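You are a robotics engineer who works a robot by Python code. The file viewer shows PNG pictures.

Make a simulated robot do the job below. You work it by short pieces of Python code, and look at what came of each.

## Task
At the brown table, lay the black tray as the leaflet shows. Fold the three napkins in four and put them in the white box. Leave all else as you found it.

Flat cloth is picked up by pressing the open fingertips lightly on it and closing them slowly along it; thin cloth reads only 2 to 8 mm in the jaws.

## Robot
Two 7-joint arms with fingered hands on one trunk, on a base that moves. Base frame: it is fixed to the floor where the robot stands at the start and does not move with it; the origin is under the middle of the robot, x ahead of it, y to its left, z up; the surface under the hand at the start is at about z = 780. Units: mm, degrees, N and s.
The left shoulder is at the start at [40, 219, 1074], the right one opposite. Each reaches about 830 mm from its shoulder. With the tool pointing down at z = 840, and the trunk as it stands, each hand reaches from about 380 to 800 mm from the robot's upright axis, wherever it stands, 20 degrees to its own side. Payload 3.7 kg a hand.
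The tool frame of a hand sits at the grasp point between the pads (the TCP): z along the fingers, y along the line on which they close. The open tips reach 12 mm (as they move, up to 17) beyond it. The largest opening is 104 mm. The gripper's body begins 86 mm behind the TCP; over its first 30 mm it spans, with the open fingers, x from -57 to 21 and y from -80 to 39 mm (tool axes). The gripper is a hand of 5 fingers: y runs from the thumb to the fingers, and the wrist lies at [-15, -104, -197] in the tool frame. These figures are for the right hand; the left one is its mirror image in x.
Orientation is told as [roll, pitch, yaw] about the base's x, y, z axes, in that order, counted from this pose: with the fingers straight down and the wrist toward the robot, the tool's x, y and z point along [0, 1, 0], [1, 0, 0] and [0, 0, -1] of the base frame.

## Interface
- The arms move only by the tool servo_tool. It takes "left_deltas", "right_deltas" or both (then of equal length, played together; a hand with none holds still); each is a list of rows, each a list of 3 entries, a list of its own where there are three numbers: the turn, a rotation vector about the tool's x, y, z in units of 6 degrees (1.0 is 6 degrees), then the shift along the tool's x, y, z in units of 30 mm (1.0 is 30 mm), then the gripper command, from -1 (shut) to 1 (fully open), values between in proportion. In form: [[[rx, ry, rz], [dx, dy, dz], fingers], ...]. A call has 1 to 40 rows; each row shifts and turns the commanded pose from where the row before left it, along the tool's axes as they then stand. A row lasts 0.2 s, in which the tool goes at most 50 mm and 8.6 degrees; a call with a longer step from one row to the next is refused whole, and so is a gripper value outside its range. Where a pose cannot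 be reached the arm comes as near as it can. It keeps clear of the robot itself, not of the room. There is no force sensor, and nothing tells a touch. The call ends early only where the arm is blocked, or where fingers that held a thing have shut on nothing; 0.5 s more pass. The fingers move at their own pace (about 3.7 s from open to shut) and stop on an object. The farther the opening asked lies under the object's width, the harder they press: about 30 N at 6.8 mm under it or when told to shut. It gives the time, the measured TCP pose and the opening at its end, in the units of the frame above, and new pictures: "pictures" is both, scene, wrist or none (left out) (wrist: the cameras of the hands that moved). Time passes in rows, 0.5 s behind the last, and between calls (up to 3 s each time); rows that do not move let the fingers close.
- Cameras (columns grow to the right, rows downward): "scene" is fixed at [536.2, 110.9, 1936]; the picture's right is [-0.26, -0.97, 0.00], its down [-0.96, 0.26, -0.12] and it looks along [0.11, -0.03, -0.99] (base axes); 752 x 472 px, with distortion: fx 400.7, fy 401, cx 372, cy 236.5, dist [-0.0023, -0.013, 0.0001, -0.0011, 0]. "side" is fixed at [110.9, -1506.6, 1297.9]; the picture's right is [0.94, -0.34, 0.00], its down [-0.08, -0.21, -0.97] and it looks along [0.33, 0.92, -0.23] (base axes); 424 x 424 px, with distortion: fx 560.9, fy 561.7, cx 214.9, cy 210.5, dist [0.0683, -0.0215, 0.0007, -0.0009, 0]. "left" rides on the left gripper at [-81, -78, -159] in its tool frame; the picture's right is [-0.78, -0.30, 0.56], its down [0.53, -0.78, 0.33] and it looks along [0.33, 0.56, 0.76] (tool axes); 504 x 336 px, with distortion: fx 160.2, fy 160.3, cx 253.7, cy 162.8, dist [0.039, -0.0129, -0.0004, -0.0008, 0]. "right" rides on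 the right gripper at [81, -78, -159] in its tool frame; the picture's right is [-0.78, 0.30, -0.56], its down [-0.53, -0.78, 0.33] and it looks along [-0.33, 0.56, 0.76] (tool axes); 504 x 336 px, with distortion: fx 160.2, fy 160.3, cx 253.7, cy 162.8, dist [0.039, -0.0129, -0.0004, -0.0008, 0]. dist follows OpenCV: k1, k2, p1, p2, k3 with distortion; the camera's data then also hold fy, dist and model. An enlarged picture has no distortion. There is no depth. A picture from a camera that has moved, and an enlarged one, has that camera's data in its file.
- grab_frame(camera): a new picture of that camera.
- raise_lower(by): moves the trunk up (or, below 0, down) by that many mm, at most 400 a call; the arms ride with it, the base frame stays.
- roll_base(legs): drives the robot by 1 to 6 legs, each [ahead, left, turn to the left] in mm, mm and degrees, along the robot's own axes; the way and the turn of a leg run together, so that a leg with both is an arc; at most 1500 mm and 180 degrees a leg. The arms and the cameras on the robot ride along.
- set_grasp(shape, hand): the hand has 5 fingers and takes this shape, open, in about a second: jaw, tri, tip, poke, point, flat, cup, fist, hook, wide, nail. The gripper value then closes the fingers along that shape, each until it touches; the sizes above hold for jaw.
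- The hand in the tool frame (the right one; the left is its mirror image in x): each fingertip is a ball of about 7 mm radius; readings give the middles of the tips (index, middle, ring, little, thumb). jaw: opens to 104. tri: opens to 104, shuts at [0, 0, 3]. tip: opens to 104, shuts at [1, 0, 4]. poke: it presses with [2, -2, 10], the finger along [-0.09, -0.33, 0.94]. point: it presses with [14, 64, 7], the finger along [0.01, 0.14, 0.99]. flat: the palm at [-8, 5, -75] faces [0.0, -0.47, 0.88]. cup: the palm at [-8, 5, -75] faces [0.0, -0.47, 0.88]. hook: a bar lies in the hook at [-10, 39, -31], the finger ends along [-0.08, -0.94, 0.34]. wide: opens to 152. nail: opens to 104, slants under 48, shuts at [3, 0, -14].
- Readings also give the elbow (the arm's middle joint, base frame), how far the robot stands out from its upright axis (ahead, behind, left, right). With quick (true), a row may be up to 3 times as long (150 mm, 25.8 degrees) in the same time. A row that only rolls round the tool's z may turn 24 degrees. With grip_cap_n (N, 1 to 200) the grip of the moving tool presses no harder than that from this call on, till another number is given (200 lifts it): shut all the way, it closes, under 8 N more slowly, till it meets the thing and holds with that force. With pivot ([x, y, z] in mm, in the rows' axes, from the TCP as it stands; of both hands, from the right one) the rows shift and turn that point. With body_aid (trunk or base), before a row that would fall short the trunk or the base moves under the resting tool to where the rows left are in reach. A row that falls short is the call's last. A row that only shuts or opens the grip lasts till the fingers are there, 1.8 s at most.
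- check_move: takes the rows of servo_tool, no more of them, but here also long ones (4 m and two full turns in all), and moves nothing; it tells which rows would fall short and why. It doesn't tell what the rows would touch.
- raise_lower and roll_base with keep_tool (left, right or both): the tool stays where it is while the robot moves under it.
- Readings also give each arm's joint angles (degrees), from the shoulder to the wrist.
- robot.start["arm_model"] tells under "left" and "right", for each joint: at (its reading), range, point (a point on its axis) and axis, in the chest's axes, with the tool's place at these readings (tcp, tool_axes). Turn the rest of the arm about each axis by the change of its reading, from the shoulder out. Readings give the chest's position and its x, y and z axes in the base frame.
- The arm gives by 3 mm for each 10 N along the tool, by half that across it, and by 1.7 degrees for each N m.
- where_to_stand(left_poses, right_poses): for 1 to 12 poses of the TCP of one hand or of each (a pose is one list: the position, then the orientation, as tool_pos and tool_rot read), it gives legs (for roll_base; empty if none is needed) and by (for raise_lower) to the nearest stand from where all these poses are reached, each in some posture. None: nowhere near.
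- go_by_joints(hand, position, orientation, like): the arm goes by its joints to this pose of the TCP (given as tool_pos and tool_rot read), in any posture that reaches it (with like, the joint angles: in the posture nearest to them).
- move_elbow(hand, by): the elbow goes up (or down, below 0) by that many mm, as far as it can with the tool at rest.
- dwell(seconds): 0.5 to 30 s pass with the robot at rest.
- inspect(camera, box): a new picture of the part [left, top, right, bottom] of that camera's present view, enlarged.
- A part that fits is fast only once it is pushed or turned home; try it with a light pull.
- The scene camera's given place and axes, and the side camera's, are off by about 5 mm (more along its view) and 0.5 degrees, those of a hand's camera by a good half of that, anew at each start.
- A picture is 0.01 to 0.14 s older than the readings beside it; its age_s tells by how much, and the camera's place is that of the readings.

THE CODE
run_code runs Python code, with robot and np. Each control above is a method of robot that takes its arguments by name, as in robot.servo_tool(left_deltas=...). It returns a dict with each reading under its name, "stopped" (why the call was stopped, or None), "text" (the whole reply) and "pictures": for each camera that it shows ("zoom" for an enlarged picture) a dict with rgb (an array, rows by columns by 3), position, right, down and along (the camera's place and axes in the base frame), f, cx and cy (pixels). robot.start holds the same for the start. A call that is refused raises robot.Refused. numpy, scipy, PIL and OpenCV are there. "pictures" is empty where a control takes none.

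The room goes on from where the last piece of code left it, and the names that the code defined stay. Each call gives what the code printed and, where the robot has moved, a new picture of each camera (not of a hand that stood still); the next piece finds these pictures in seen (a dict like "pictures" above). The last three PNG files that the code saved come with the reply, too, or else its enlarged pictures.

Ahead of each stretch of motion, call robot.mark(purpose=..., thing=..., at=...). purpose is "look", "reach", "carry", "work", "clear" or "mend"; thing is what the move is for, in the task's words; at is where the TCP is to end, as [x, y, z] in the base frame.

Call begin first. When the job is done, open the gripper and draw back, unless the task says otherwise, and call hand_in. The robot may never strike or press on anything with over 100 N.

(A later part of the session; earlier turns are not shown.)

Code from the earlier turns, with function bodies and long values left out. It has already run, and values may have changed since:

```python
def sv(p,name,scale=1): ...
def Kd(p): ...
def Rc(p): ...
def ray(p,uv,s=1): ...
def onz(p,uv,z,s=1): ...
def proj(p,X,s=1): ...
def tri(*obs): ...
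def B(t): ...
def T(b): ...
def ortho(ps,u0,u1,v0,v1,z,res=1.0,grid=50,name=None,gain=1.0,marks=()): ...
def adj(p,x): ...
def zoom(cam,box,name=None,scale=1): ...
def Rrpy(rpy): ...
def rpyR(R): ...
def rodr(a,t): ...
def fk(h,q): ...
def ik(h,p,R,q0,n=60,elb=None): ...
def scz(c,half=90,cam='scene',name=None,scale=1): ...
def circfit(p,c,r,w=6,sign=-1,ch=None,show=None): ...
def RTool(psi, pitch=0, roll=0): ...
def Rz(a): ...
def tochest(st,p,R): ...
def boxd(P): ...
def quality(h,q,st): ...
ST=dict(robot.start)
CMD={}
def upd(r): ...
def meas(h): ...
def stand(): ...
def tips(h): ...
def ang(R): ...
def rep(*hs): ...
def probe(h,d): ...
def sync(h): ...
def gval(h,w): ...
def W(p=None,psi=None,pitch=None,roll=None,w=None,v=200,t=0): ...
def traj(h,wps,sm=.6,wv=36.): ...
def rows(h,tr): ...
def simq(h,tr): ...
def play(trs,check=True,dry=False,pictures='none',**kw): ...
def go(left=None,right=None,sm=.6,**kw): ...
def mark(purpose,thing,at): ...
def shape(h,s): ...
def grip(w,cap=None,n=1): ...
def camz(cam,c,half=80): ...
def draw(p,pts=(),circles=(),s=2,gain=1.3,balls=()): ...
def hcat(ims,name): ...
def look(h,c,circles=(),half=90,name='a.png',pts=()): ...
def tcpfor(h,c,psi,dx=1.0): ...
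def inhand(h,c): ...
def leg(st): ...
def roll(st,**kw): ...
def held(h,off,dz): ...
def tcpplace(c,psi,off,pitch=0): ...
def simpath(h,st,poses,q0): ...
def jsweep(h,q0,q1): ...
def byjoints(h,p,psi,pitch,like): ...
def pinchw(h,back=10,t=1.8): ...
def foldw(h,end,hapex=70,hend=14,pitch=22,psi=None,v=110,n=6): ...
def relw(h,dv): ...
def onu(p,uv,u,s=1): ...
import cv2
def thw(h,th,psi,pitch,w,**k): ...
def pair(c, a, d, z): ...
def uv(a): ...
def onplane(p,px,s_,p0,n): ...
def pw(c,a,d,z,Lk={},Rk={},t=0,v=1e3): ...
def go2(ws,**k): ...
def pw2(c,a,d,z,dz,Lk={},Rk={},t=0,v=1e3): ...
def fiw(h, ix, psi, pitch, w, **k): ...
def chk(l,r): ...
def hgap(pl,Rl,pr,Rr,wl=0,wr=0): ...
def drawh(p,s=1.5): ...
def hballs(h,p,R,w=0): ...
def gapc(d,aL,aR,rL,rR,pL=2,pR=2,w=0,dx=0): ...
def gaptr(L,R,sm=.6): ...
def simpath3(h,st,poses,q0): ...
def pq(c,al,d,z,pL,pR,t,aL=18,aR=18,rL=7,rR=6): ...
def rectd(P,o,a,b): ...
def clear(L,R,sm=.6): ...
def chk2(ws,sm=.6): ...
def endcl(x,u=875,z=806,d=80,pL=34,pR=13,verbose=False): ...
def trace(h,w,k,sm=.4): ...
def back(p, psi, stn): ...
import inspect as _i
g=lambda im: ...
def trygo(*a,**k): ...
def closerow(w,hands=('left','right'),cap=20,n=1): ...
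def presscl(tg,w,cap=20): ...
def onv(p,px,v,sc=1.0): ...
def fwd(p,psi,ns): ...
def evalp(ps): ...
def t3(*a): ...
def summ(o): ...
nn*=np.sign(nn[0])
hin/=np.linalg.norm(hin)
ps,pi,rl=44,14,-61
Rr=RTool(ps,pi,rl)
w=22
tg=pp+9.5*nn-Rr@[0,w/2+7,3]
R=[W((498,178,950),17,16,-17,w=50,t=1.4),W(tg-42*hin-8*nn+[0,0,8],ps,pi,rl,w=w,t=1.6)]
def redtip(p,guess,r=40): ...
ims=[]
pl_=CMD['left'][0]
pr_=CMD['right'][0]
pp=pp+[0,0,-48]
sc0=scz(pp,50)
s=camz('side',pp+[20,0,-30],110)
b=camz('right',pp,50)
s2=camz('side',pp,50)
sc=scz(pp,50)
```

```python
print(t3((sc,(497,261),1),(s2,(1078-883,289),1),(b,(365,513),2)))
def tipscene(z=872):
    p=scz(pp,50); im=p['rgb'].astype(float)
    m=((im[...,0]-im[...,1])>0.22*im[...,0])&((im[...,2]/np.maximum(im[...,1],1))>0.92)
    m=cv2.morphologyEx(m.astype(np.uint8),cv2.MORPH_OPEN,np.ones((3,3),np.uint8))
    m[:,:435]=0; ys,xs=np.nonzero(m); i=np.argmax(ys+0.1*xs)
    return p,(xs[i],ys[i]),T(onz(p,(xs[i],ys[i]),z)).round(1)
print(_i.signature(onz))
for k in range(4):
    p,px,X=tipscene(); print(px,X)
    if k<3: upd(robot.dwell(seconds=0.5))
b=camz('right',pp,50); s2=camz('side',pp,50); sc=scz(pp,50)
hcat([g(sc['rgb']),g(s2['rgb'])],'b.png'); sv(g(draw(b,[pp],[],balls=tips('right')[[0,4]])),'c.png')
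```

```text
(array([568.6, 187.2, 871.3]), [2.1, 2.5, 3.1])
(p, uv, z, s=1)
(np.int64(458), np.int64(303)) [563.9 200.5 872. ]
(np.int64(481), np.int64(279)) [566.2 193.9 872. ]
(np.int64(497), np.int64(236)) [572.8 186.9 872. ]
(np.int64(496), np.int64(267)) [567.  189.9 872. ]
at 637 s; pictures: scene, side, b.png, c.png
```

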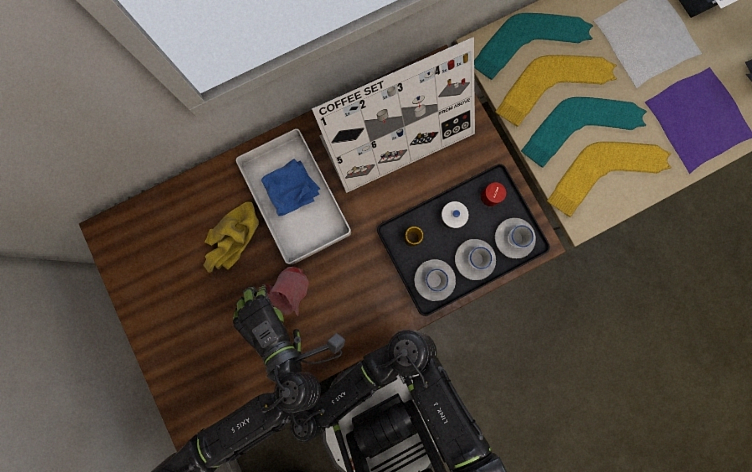

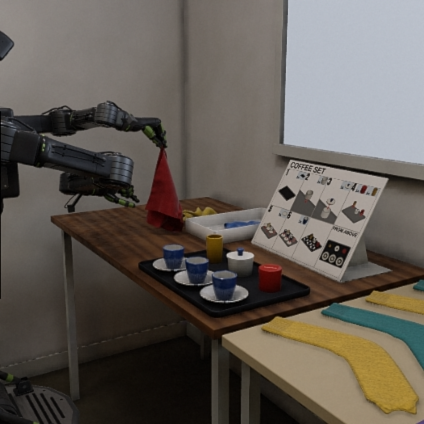

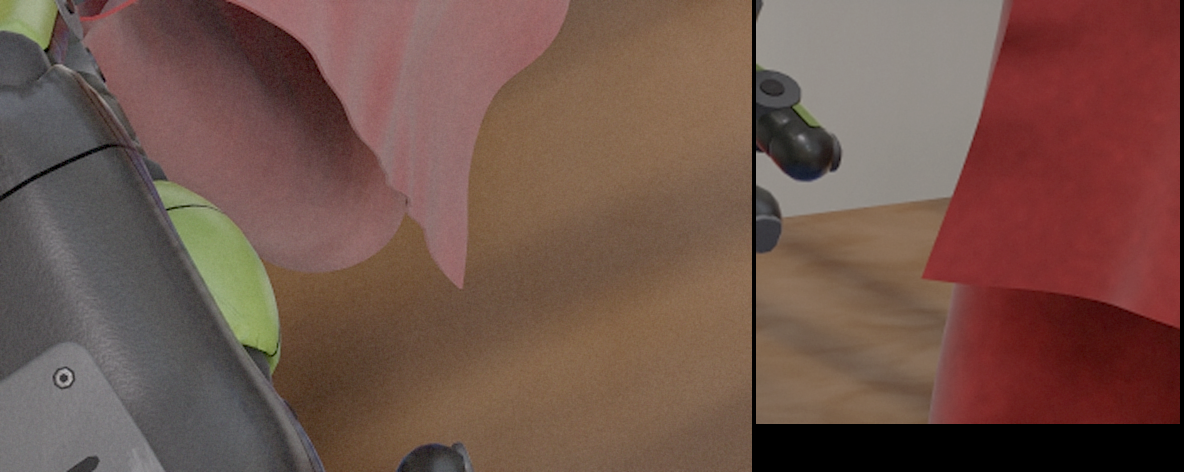

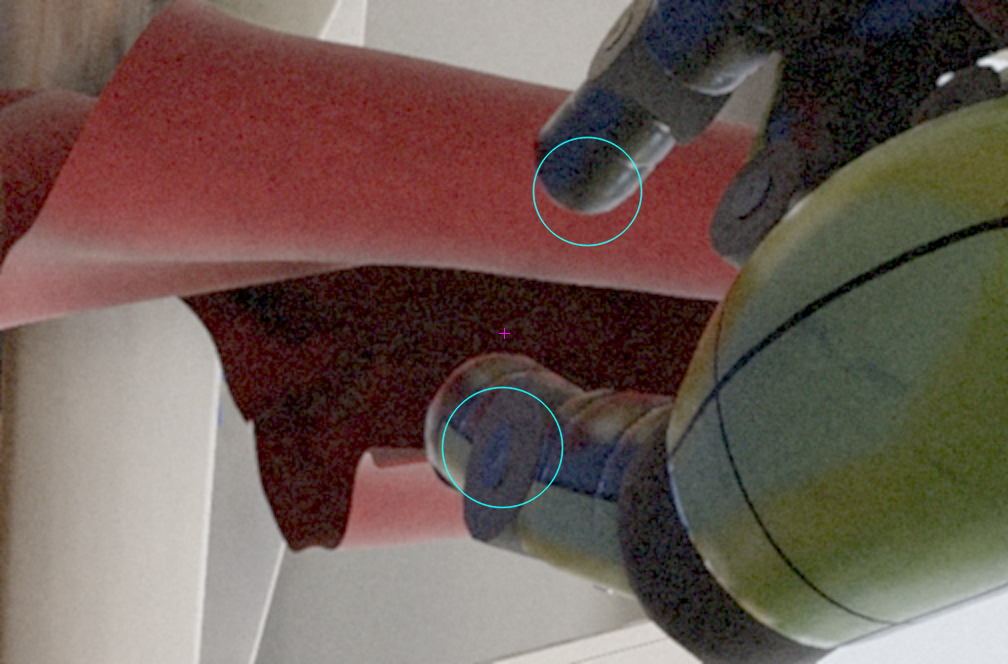

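```python
Nn,e=t3((sc,(461,289),1),(s2,(923-756,277),1)); print(Nn,e)
Q1=T(onz(sc,(492,105),867)); Q2,e=t3((sc,(400,190),1),(s2,(985-756,105),1)); print(Q1,Q2,e)
nn=np.cross(Q1-Nn,Q2-Nn); nn/=np.linalg.norm(nn); nn*=np.sign(nn[1]); print(np.round(nn*100))
N=np.array([567.5,194.5,872.5])
hin=np.array([nn[1],-nn[0],0]); hin/=np.linalg.norm(hin); up=np.cross(hin,nn); up*=np.sign(up[2])
pp=N+20*hin+11*up; print(pp,hin)
ps,pi,rl=62,10,-61; Rr=RTool(ps,pi,rl); w=38
tg=pp-Rr@[0,0,3]; print(tg,np.round(Rr.T@nn*100))
R=[W(tg-48*hin+[0,0,6],ps,pi,rl,w=w,t=0.8),W(tg,t=0.8)]
print(gaptr(None,R,.4),simq('right',traj('right',R,.4)))
```

```text
[567.1 197.7 874.4] [1.0, 1.0]
[598.5 176.4 867. ] [586.8 194.2 913.9] [2.9, 2.9]
[ 52.  83. -19.]
[585.5 185.6 883.3] [ 0.8 -0.5  0. ]
[583.1 186.6 884.7] [28. 93. 23.]
('gap', 118.7, (72, 48), 'row', 9, 'of', 10) (array([  79.,   21., -112.,  108.,   -8.,  -73.,   44.]), array([  15.6,  105.1, 1047.2]), np.float64(0.3))
at 637 s; pictures: none, as the robot has not moved
```

```python
mark('mend','red napkin',tg)
trygo(right=R,sm=.4)
rep('right'); print(ST['right_fingertips'])
b=camz('right',pp,45); s2=camz('side',pp,50); sc=scz(pp,50)
hcat([g(sc['rgb']),g(s2['rgb'])],'b.png'); sv(g(draw(b,[pp],[],balls=tips('right')[[0,4]])),'c.png')
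```

```text
right at [583.7 186.6 884.9] psi,pitch,roll [ 61.8  10.1 -61.1] cmd-meas [-0.6  0.1 -0.2] w 38.3 q [79, 21, -112, 109, -8, -73, 44] elbow [ 373. -115. 1084.]
t 639.2 stand [  38.6  199.8    0.  1147.6]
[[0.4, 26.4, 4.5], [-9.0, -4.4, -47.4], [-24.4, -6.2, -55.3], [-36.1, -7.9, -62.2], [0.0, -25.8, 2.6]]
at 640 s; pictures: scene, right, side, b.png, c.png
```

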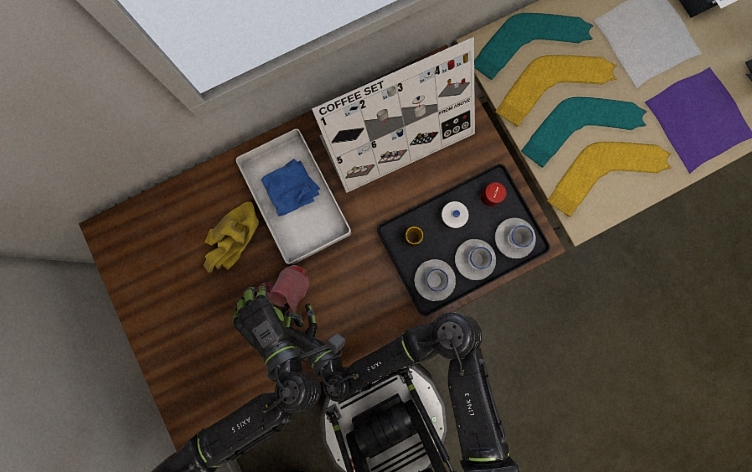

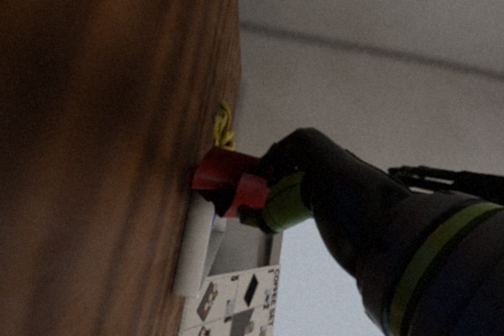

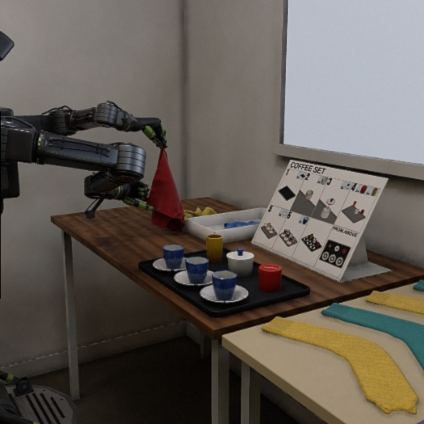

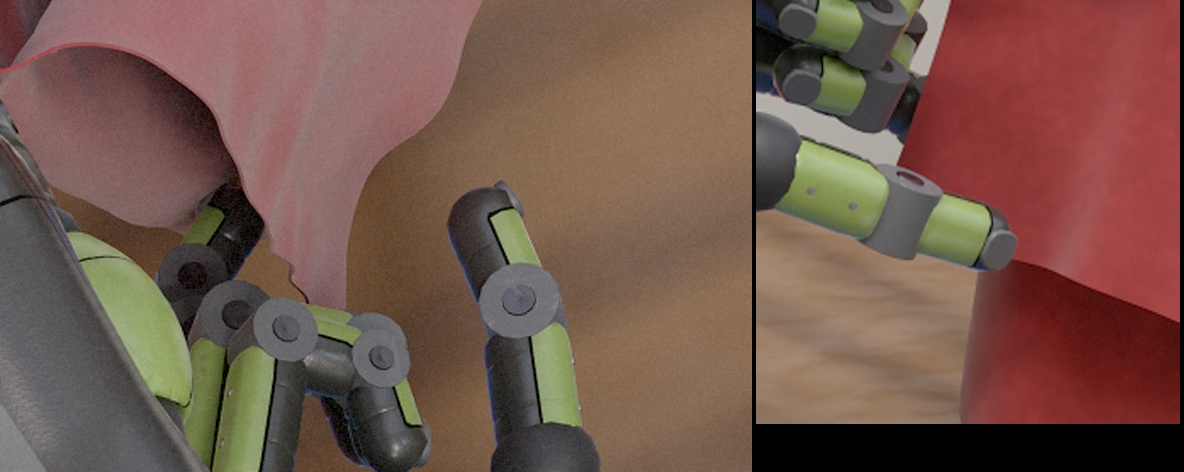

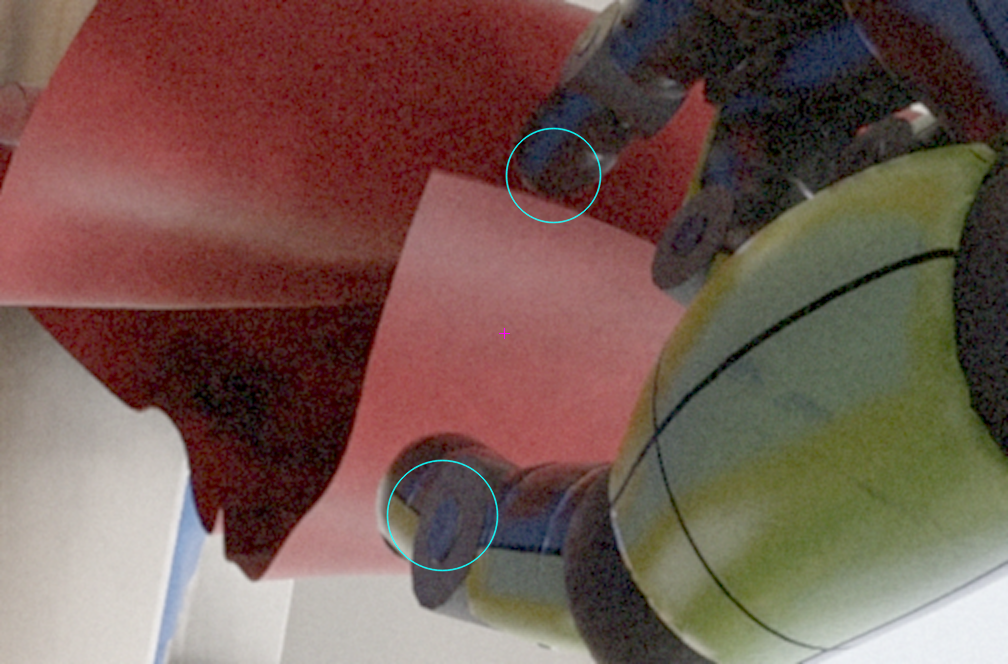

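```python
p_,R_=CMD['right']
trygo(right=[W(p_+R_@[1,4,-2],w=20,t=0.6)],sm=.2,grip_cap_n=12)
closerow(0,hands=('right',),cap=12)
rep('right'); print(ST['right_fingertips'])
b=camz('right',pp,45); s2=camz('side',pp,50); sc=scz(pp,50)
hcat([g(sc['rgb']),g(s2['rgb'])],'b.png'); sv(g(b['rgb']),'c.png')
```

```text
right at [583.5 191.1 885.5] psi,pitch,roll [ 61.8  10.1 -61.1] cmd-meas [-0.5  0.   0. ] w 0.0 q [79, 20, -112, 108, -8, -74, 43] elbow [ 374. -111. 1083.]
t 644.1 stand [  38.6  199.8    0.  1147.6]
[[1.1, 6.0, 5.5], [-9.0, -4.4, -47.4], [-24.4, -6.2, -55.3], [-36.1, -7.9, -62.2], [-0.3, -6.9, 4.2]]
at 645 s; pictures: scene, right, side, b.png, c.png
```

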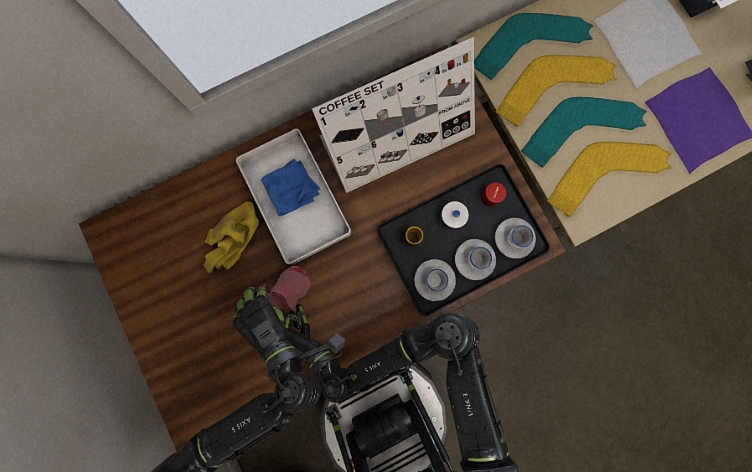

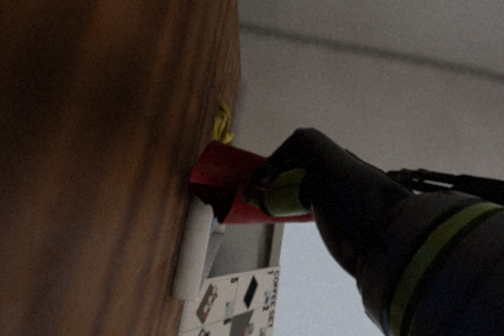

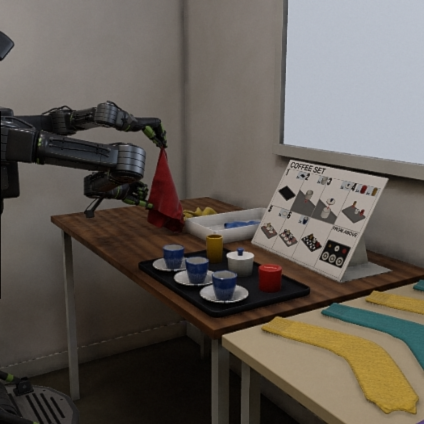

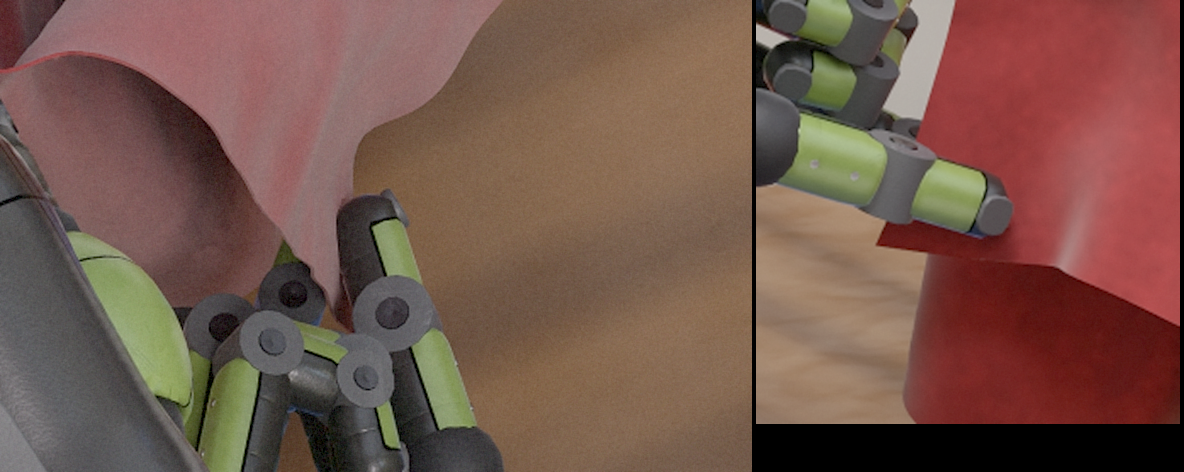

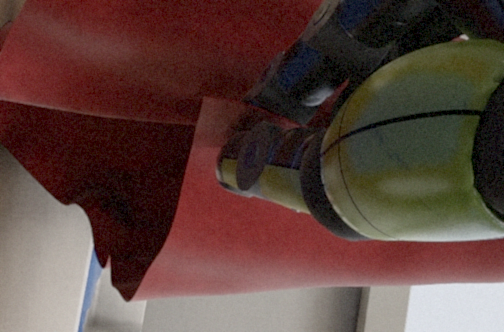

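```python
def dmax(L,R,sm=.6):
    a=traj('left',L,sm); b=traj('right',R,sm); n=max(len(a),len(b))
    a=np.vstack([a,np.repeat(a[-1:],n-len(a),0)]); b=np.vstack([b,np.repeat(b[-1:],n-len(b),0)])
    return np.round(np.linalg.norm(a[:,:3]-b[:,:3],axis=1)).astype(int).tolist()
L=[W((645,205,1100),-22,26,0,t=1.0),W((648,200,1085),-52,14,2,t=1.0),W((648,192,1056),-78,2,4,t=1.0)]
R=[W((525,165,930),70,8,-44,t=1.0),W((452,172,990),80,5,-22,t=1.0),W((424,192,1038),88,0,-4,t=1.0)]
print(dmax(L,R),gaptr(L,R)); go(left=L,right=R,dry=True)
```

```text
[209, 209, 208, 208, 208, 209, 209, 209, 209, 212, 215, 217, 218, 218, 220, 222, 224, 225] ('gap', 83.2, (0, 61), 'row', 17, 'of', 18)
left 18 rows; sim (array([ 93.,  11., -72.,  50., 103., -74., -41.]), array([  23.4,  119.9, 1151.9]), np.float64(0.1))
right 18 rows; sim (array([ 116.,   35., -104.,  113.,  117.,  -47.,  -19.]), array([  15.9,  135.7, 1084.3]), np.float64(0.1))
every row is in reach
left
at 645 s; pictures: scene, side
```

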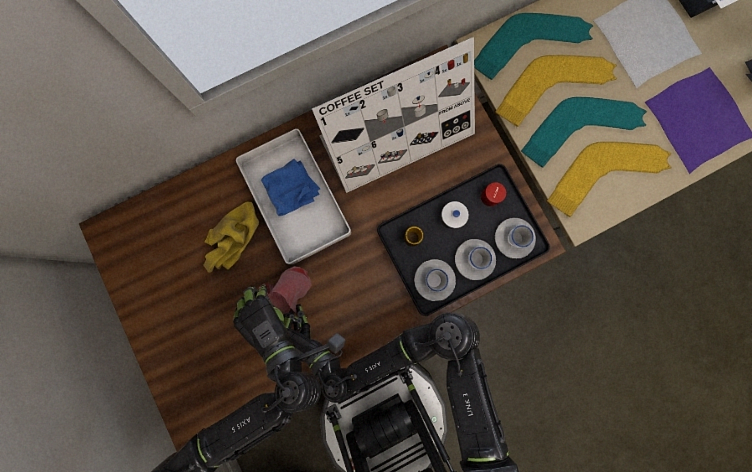

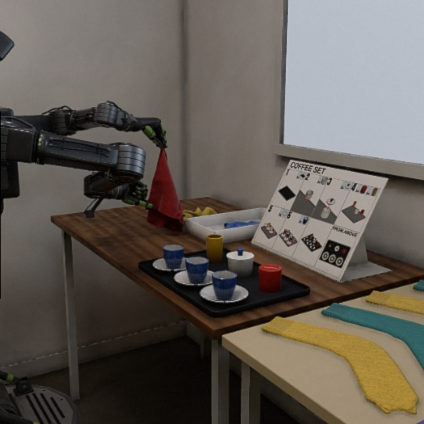

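```python
mark('work','red napkin',(424,192,1038))
trygo(left=L,right=R)
rep('left','right')
s=camz('side',(535,192,930),200); sv(cv2.resize(g(s['rgb']),None,fx=1.8,fy=1.8),'a.png')
a=camz('left',(535,192,950),200); b=camz('right',(480,192,950),200); hcat([g(a['rgb']),g(b['rgb'])],'b.png')
```

```text
left at [ 647.6  191.  1055.9] psi,pitch,roll [-77.7   2.1   3.7] cmd-meas [0.4 1.  0.1] w 0.0 q [92, 11, -70, 51, 100, -74, -40] elbow [ 391.  462. 1168.]
right at [ 424.3  191.4 1037.6] psi,pitch,roll [88.  -0.1 -4.1] cmd-meas [-0.3  0.6  0.4] w 0.0 q [116, 36, -104, 114, 117, -47, -18] elbow [ 321. -188. 1262.]
t 649.6 stand [  38.6  199.8    0.  1147.3]
at 651 s; pictures: scene, right, left, side, a.png, b.png
```

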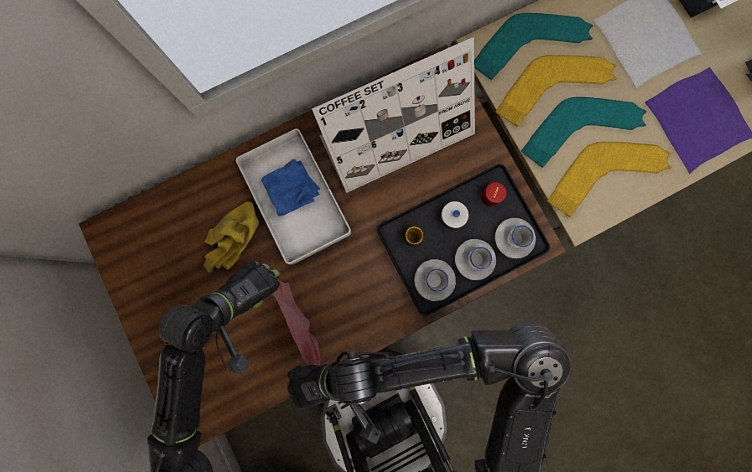

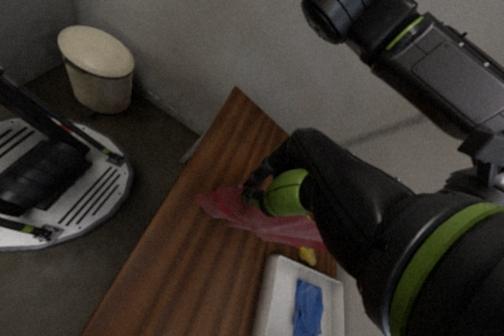

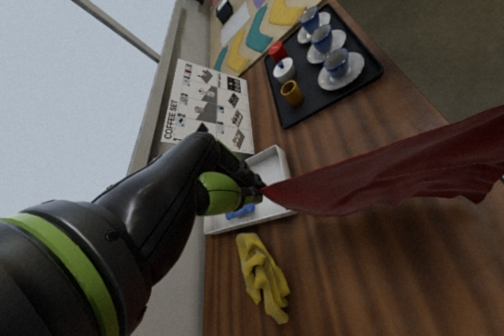

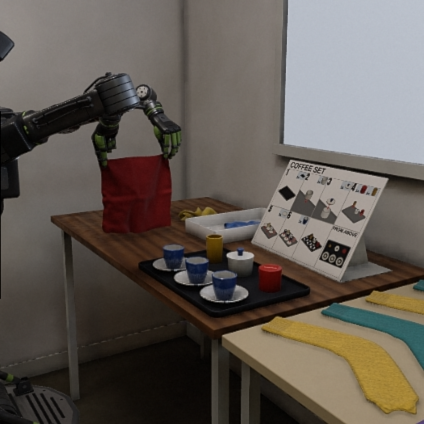

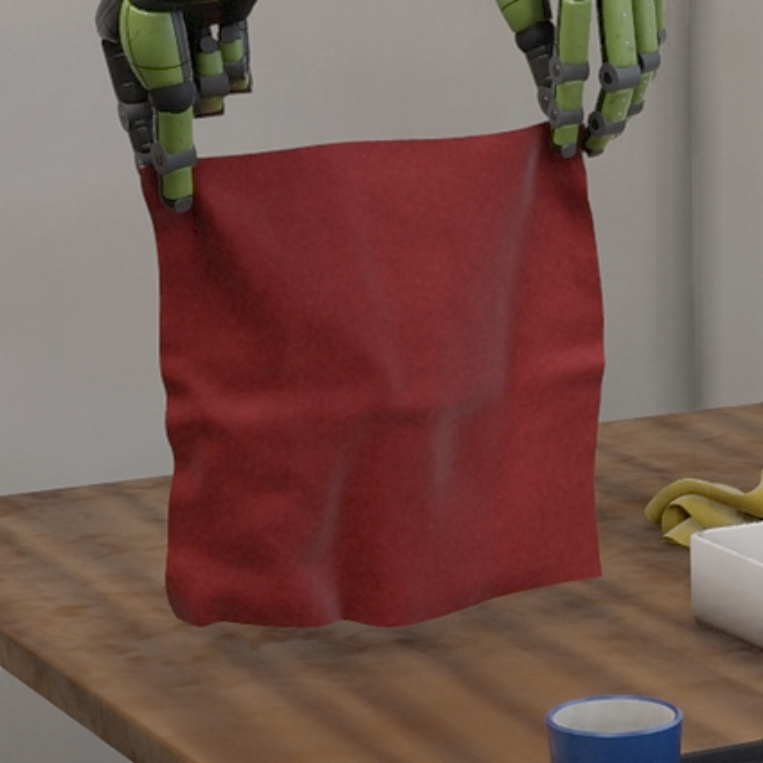

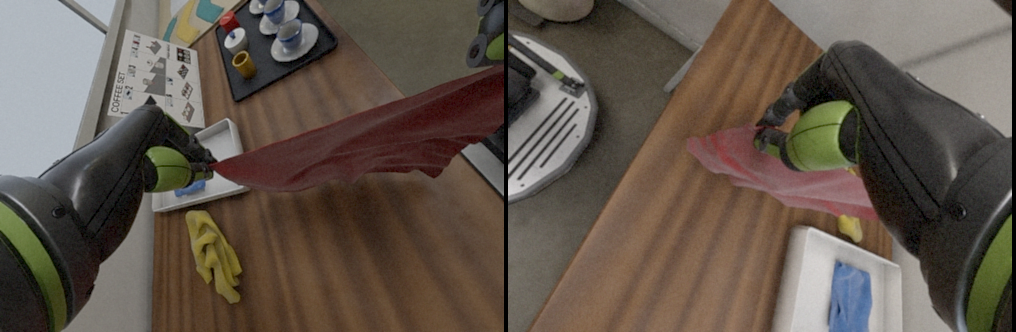

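```python
for n,px in (('near bottom',(185,625)),('mid bottom',(390,626)),('far bottom',(601,576)),('near top',(140,168)),('far top',(552,122)),('near side',(165,400)),('far side',(603,350))):
    print(n,onv(s,px,191,1.8).round())
def hp(v,z,t,pl=0,pr=0,dv=0,uL=654,uR=424,dz=18):
    return W((uL,v+dv,z+dz),-78,pl,4,t=t),W((uR,v,z),88,pr,-4,t=t)
ws=[hp(205,1022,0.4),hp(325,982,1.3),hp(415,892,1.3,dz=16),hp(400,880,0.3,dz=14),hp(345,872,0.8,-8,8,-4,dz=12)]
chk2(ws)
```

```text
near bottom [422. 191. 815.]
mid bottom [536. 191. 798.]
far bottom [662. 191. 808.]
near top [ 409.  191. 1052.]
far top [ 638.  191. 1060.]
near side [416. 191. 933.]
far side [666. 191. 934.]
('gap', 83.6, (0, 61), 'row', 0, 'of', 24) {}
left 24 rows; sim (array([ 78.,  24., -74.,  53.,  96., -71., -56.]), array([  33.7,  119.5, 1085.4]), np.float64(0.3))
right 24 rows; sim (array([ 102.,    6., -122.,   99.,   87.,  -14.,    9.]), array([  16.3,   93.8, 1201.4]), np.float64(0.3))
every row is in reach
left
at 651 s; pictures: scene, side
```

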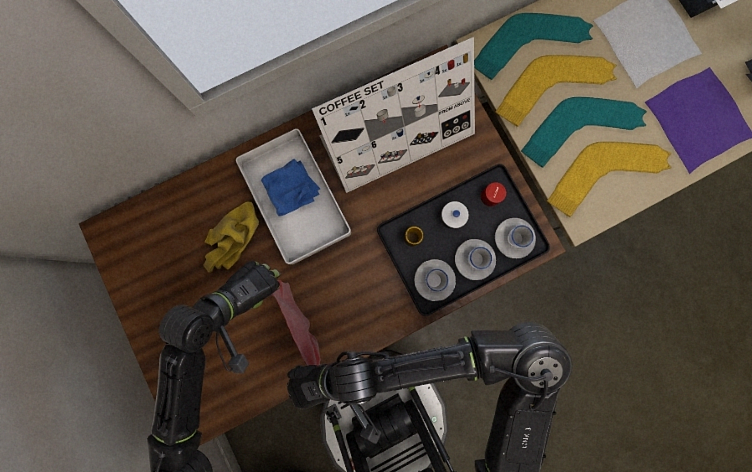

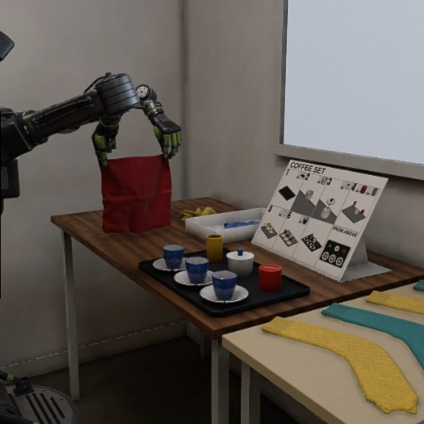

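```python
ws=[hp(207,1017,0.4),hp(335,980,1.4),hp(425,890,1.3,dz=16)]
mark('work','red napkin',(424,425,890))
go2(ws)
rep('left','right')
s=camz('side',(535,330,840),200); sv(cv2.resize(g(s['rgb']),None,fx=1.6,fy=1.6),'a.png')
sc=scz((535,300,784),210); ortho(sc,370,720,150,500,782,0.5,gain=1.4,name='b.png')
pr=robot.grab_frame(camera='right')['pictures']['right']; ortho(pr,370,720,150,500,782,0.5,gain=1.4,name='c.png')
```

```text
left at [653.1 424.5 906.8] psi,pitch,roll [-78.1   0.1   4.1] cmd-meas [ 0.9  0.5 -0.8] w 0.0 q [76, 35, -67, 53, 104, -74, -67] elbow [ 342.  585. 1091.]
right at [424.4 424.6 889.9] psi,pitch,roll [88.  -0.2 -4.2] cmd-meas [-0.4  0.4  0.1] w 0.0 q [92, -6, -103, 83, 88, -40, 2] elbow [ 391.   34. 1155.]
t 655.6 stand [  38.6  199.8    0.  1149.9]
at 656 s; pictures: scene, right, left, side, a.png, b.png, c.png
```

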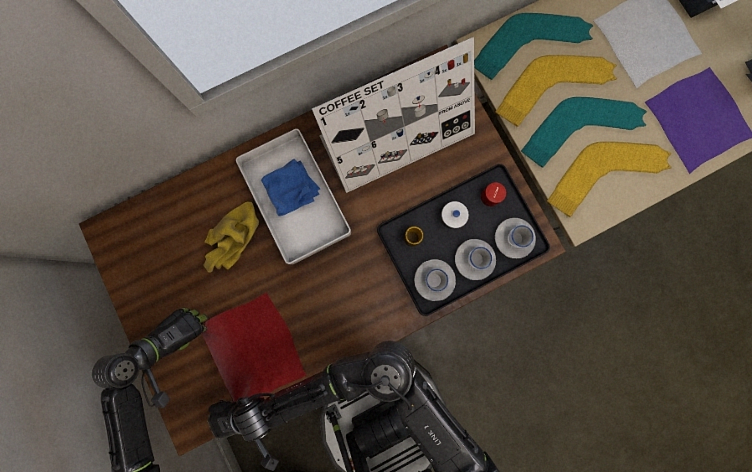

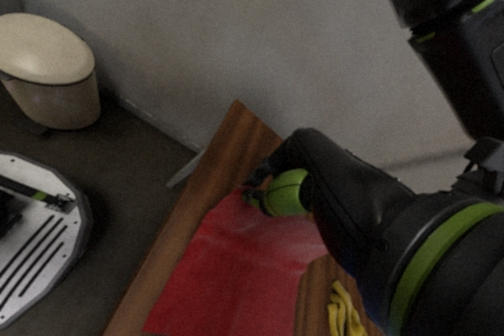

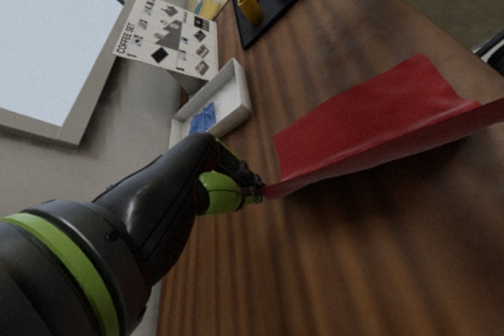

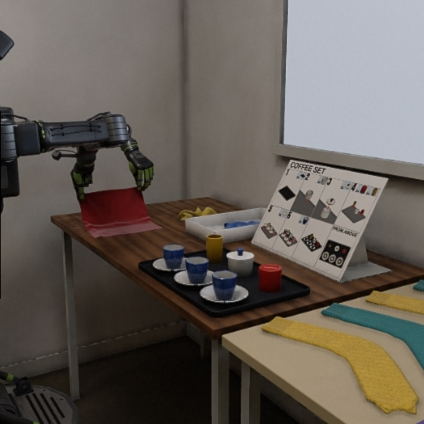

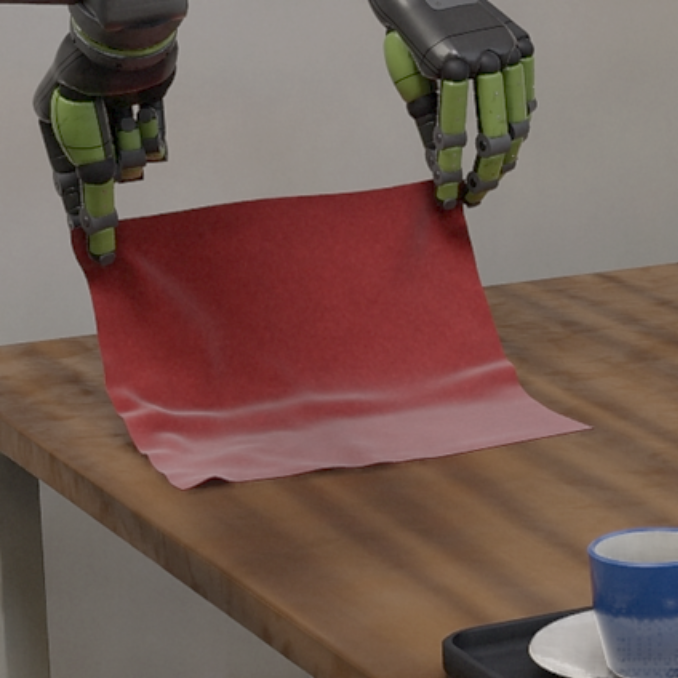

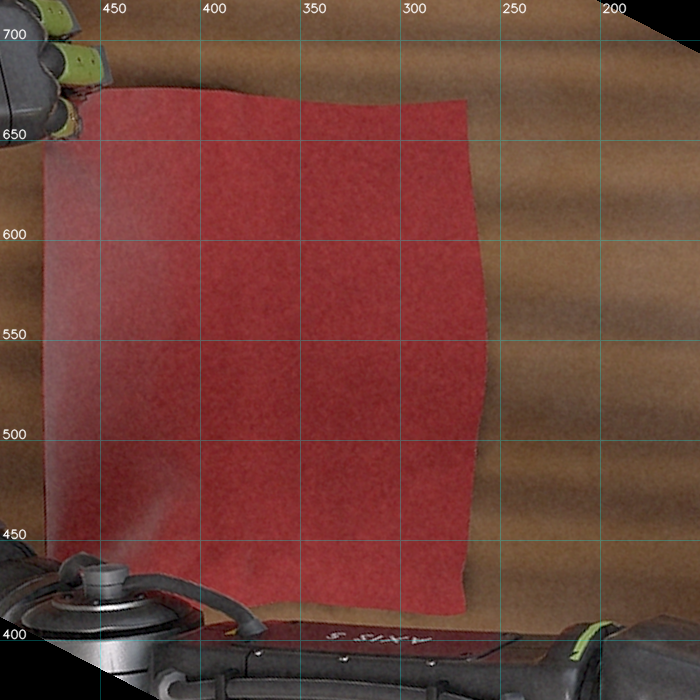

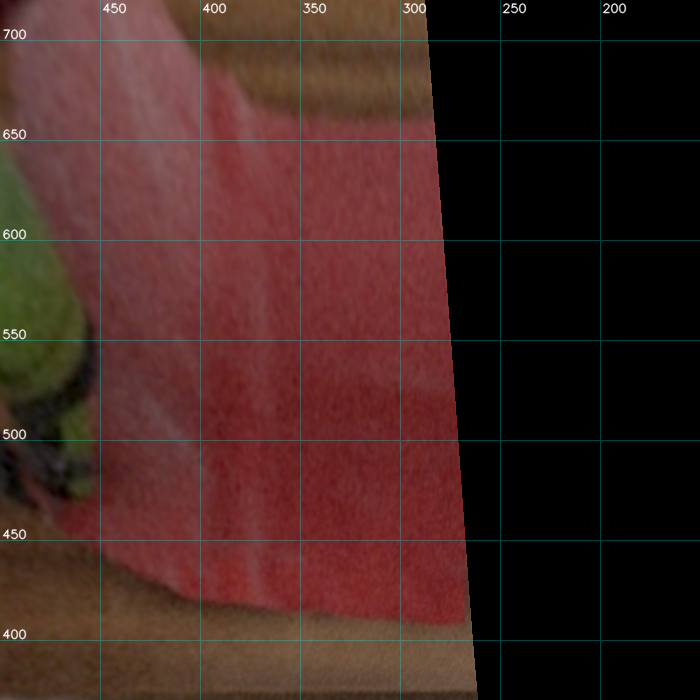

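```python
def hp(v,z,t,pl=0,pr=0,dv=0,uL=655,uR=424,dz=18):
    return W((uL,v+dv,z+dz),-80,pl,3,t=t),W((uR,v,z),88,pr,-3,t=t)
ws=[hp(408,878,0.4,-2,2,0,dz=15),hp(355,864,0.8,-10,10,-6,dz=13),hp(312,828,0.8,-18,18,-10,dz=10),hp(300,808,0.5,-22,22,-11,dz=8)]
chk2(ws,.4)
mark('work','red napkin',(424,295,797))
go2(ws,sm=.4)
rep('left','right')
s=camz('side',(535,320,810),180); sv(cv2.resize(g(s['rgb']),None,fx=1.6,fy=1.6),'a.png')
sc=scz((535,320,784),200); ortho(sc,370,720,200,450,782,0.45,gain=1.4,name='b.png',grid=25)
pl=robot.grab_frame(camera='left')['pictures']['left']; pr=robot.grab_frame(camera='right')['pictures']['right']; hcat([g(pl['rgb']),g(pr['rgb'])],'c.png')
```

```text
('gap', 87.2, (0, 61), 'row', 0, 'of', 15) {}
left 16 rows; sim (array([ 77.,   5., -82.,  31.,  88., -72., -58.]), array([  27.7,  107.3, 1081.6]), np.float64(0.3))
right 16 rows; sim (array([  76.,   24., -110.,   99.,   92.,   -9.,  -26.]), array([  16.6,   96.2, 1070.1]), np.float64(0.3))
every row is in reach
left 
left at [654.8 288.4 815.8] psi,pitch,roll [-80. -22.   3.] cmd-meas [0.2 0.6 0.2] w 0.0 q [77, 6, -81, 34, 87, -72, -56] elbow [ 387.  431. 1079.]
right at [424.5 300.1 807.9] psi,pitch,roll [88.  21.9 -2.8] cmd-meas [-0.5 -0.1  0.1] w 0.0 q [74, 26, -107, 100, 89, -12, -24] elbow [ 358. -137. 1060.]
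t 659.9 stand [  38.6  199.8    0.  1147.3]
at 660 s; pictures: scene, right, left, side, a.png, b.png, c.png
```

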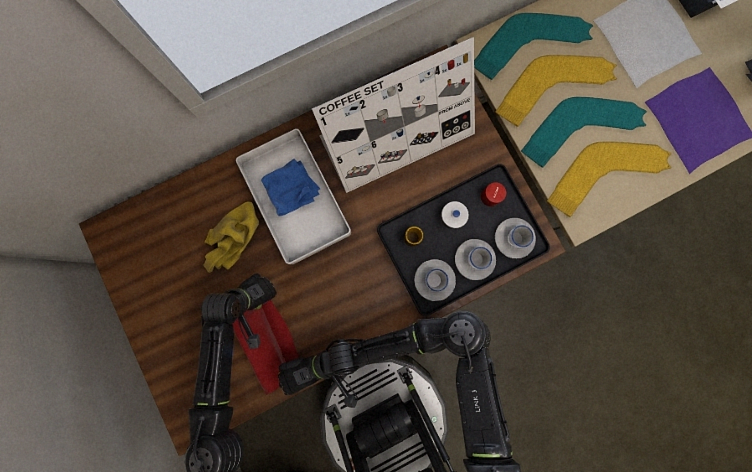

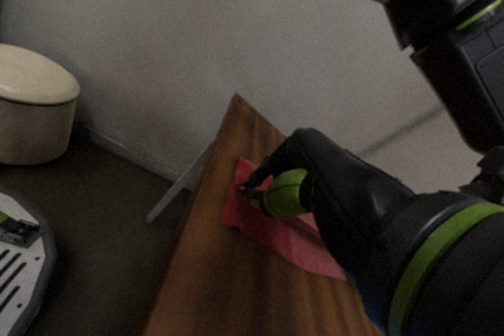

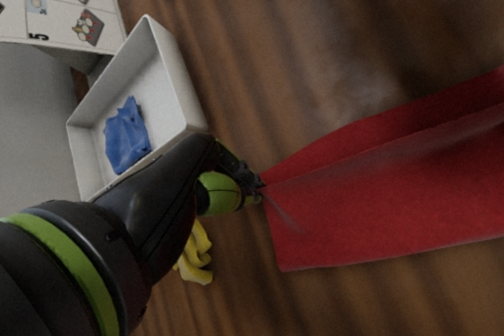

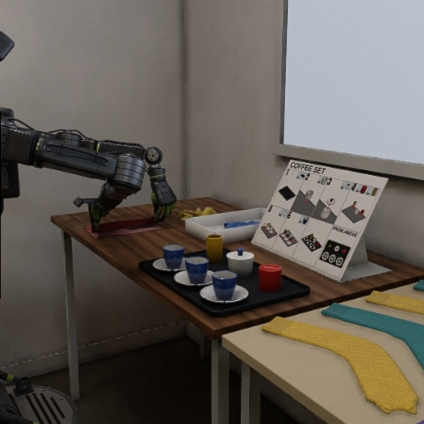

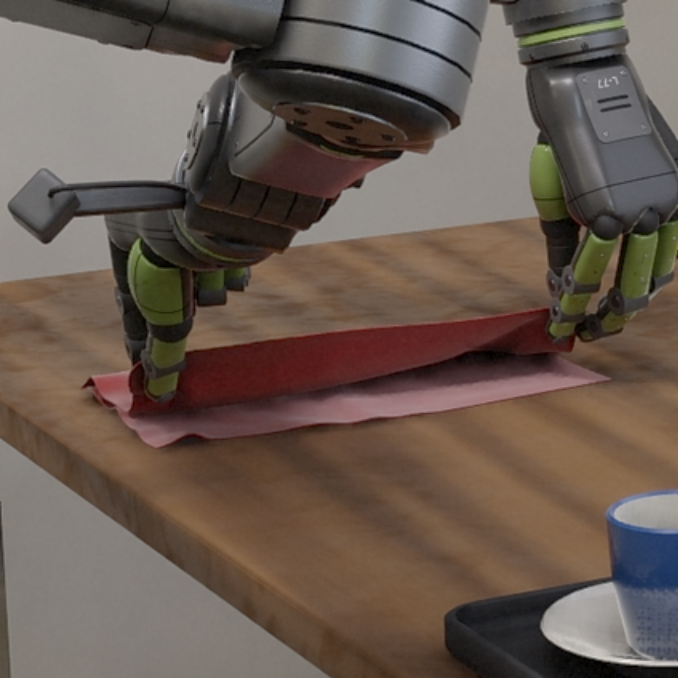

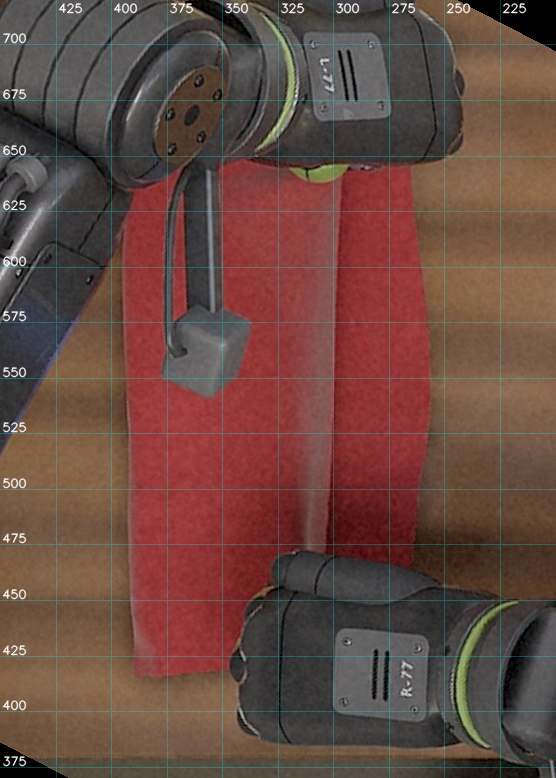

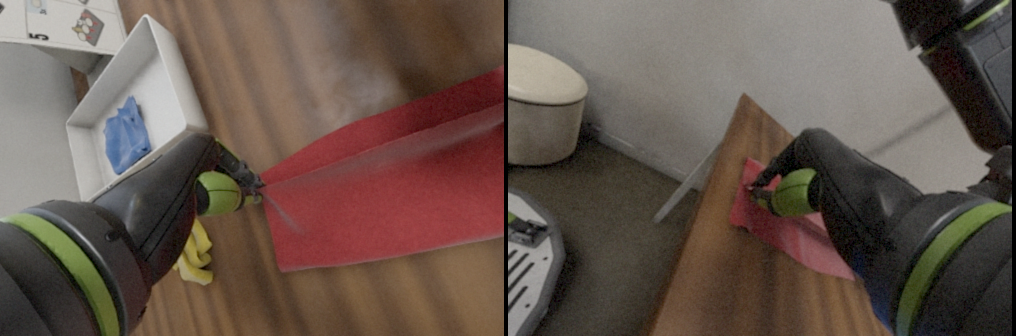

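```python
a1=hp(295,799,0.5,-22,22,-12,dz=8)
a2=hp(281,803,1.0,-20,20,-12,dz=8); a3=hp(268,815,0.4,-16,16,-12,dz=8); a4=hp(262,852,0.5,-10,12,-10,dz=8,uL=648,uR=428)
for w in a2+a3+a4: w['w']=30
ws=[a1,a2,a3,a4]
chk2(ws,.4)
mark('clear','red napkin',(428,262,852))
go2(ws,sm=.4)
rep('left','right')
s=camz('side',(535,320,810),180); sv(cv2.resize(g(s['rgb']),None,fx=1.6,fy=1.6),'a.png')
sc=scz((535,320,784),200); ortho(sc,370,720,200,450,782,0.45,gain=1.4,name='b.png',grid=25)
pl=robot.grab_frame(camera='left')['pictures']['left']; ortho(pl,370,720,200,450,784,0.45,gain=1.4,name='c.png',grid=25)
```

```text
('gap', 84.7, (0, 61), 'row', 13, 'of', 14) {'l:boxL': 34, 'l:boxN': 34}
left 15 rows; sim (array([ 77.,  12., -75.,  46.,  92., -70., -52.]), array([  25.8,  104.2, 1075.5]), np.float64(0.3))
right 15 rows; sim (array([  85.,   28., -108.,  107.,   87.,  -23.,  -13.]), array([  37.4,  140.5, 1052.8]), np.float64(0.2))
every row is in reach
left 
left at [647.8 251.7 859.8] psi,pitch,roll [-80.1 -10.1   2.9] cmd-meas [0.2 0.3 0.2] w 28.9 q [78, 12, -77, 48, 93, -69, -51] elbow [ 385.  468. 1085.]
right at [427.2 262.5 852.6] psi,pitch,roll [88.  12.2 -3. ] cmd-meas [ 0.8 -0.5 -0.6] w 30.8 q [84, 29, -107, 108, 85, -24, -12] elbow [ 363. -154. 1114.]
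t 663.1 stand [  38.6  199.8    0.  1147.8]
at 663 s; pictures: scene, right, left, side, a.png, b.png, c.png
```

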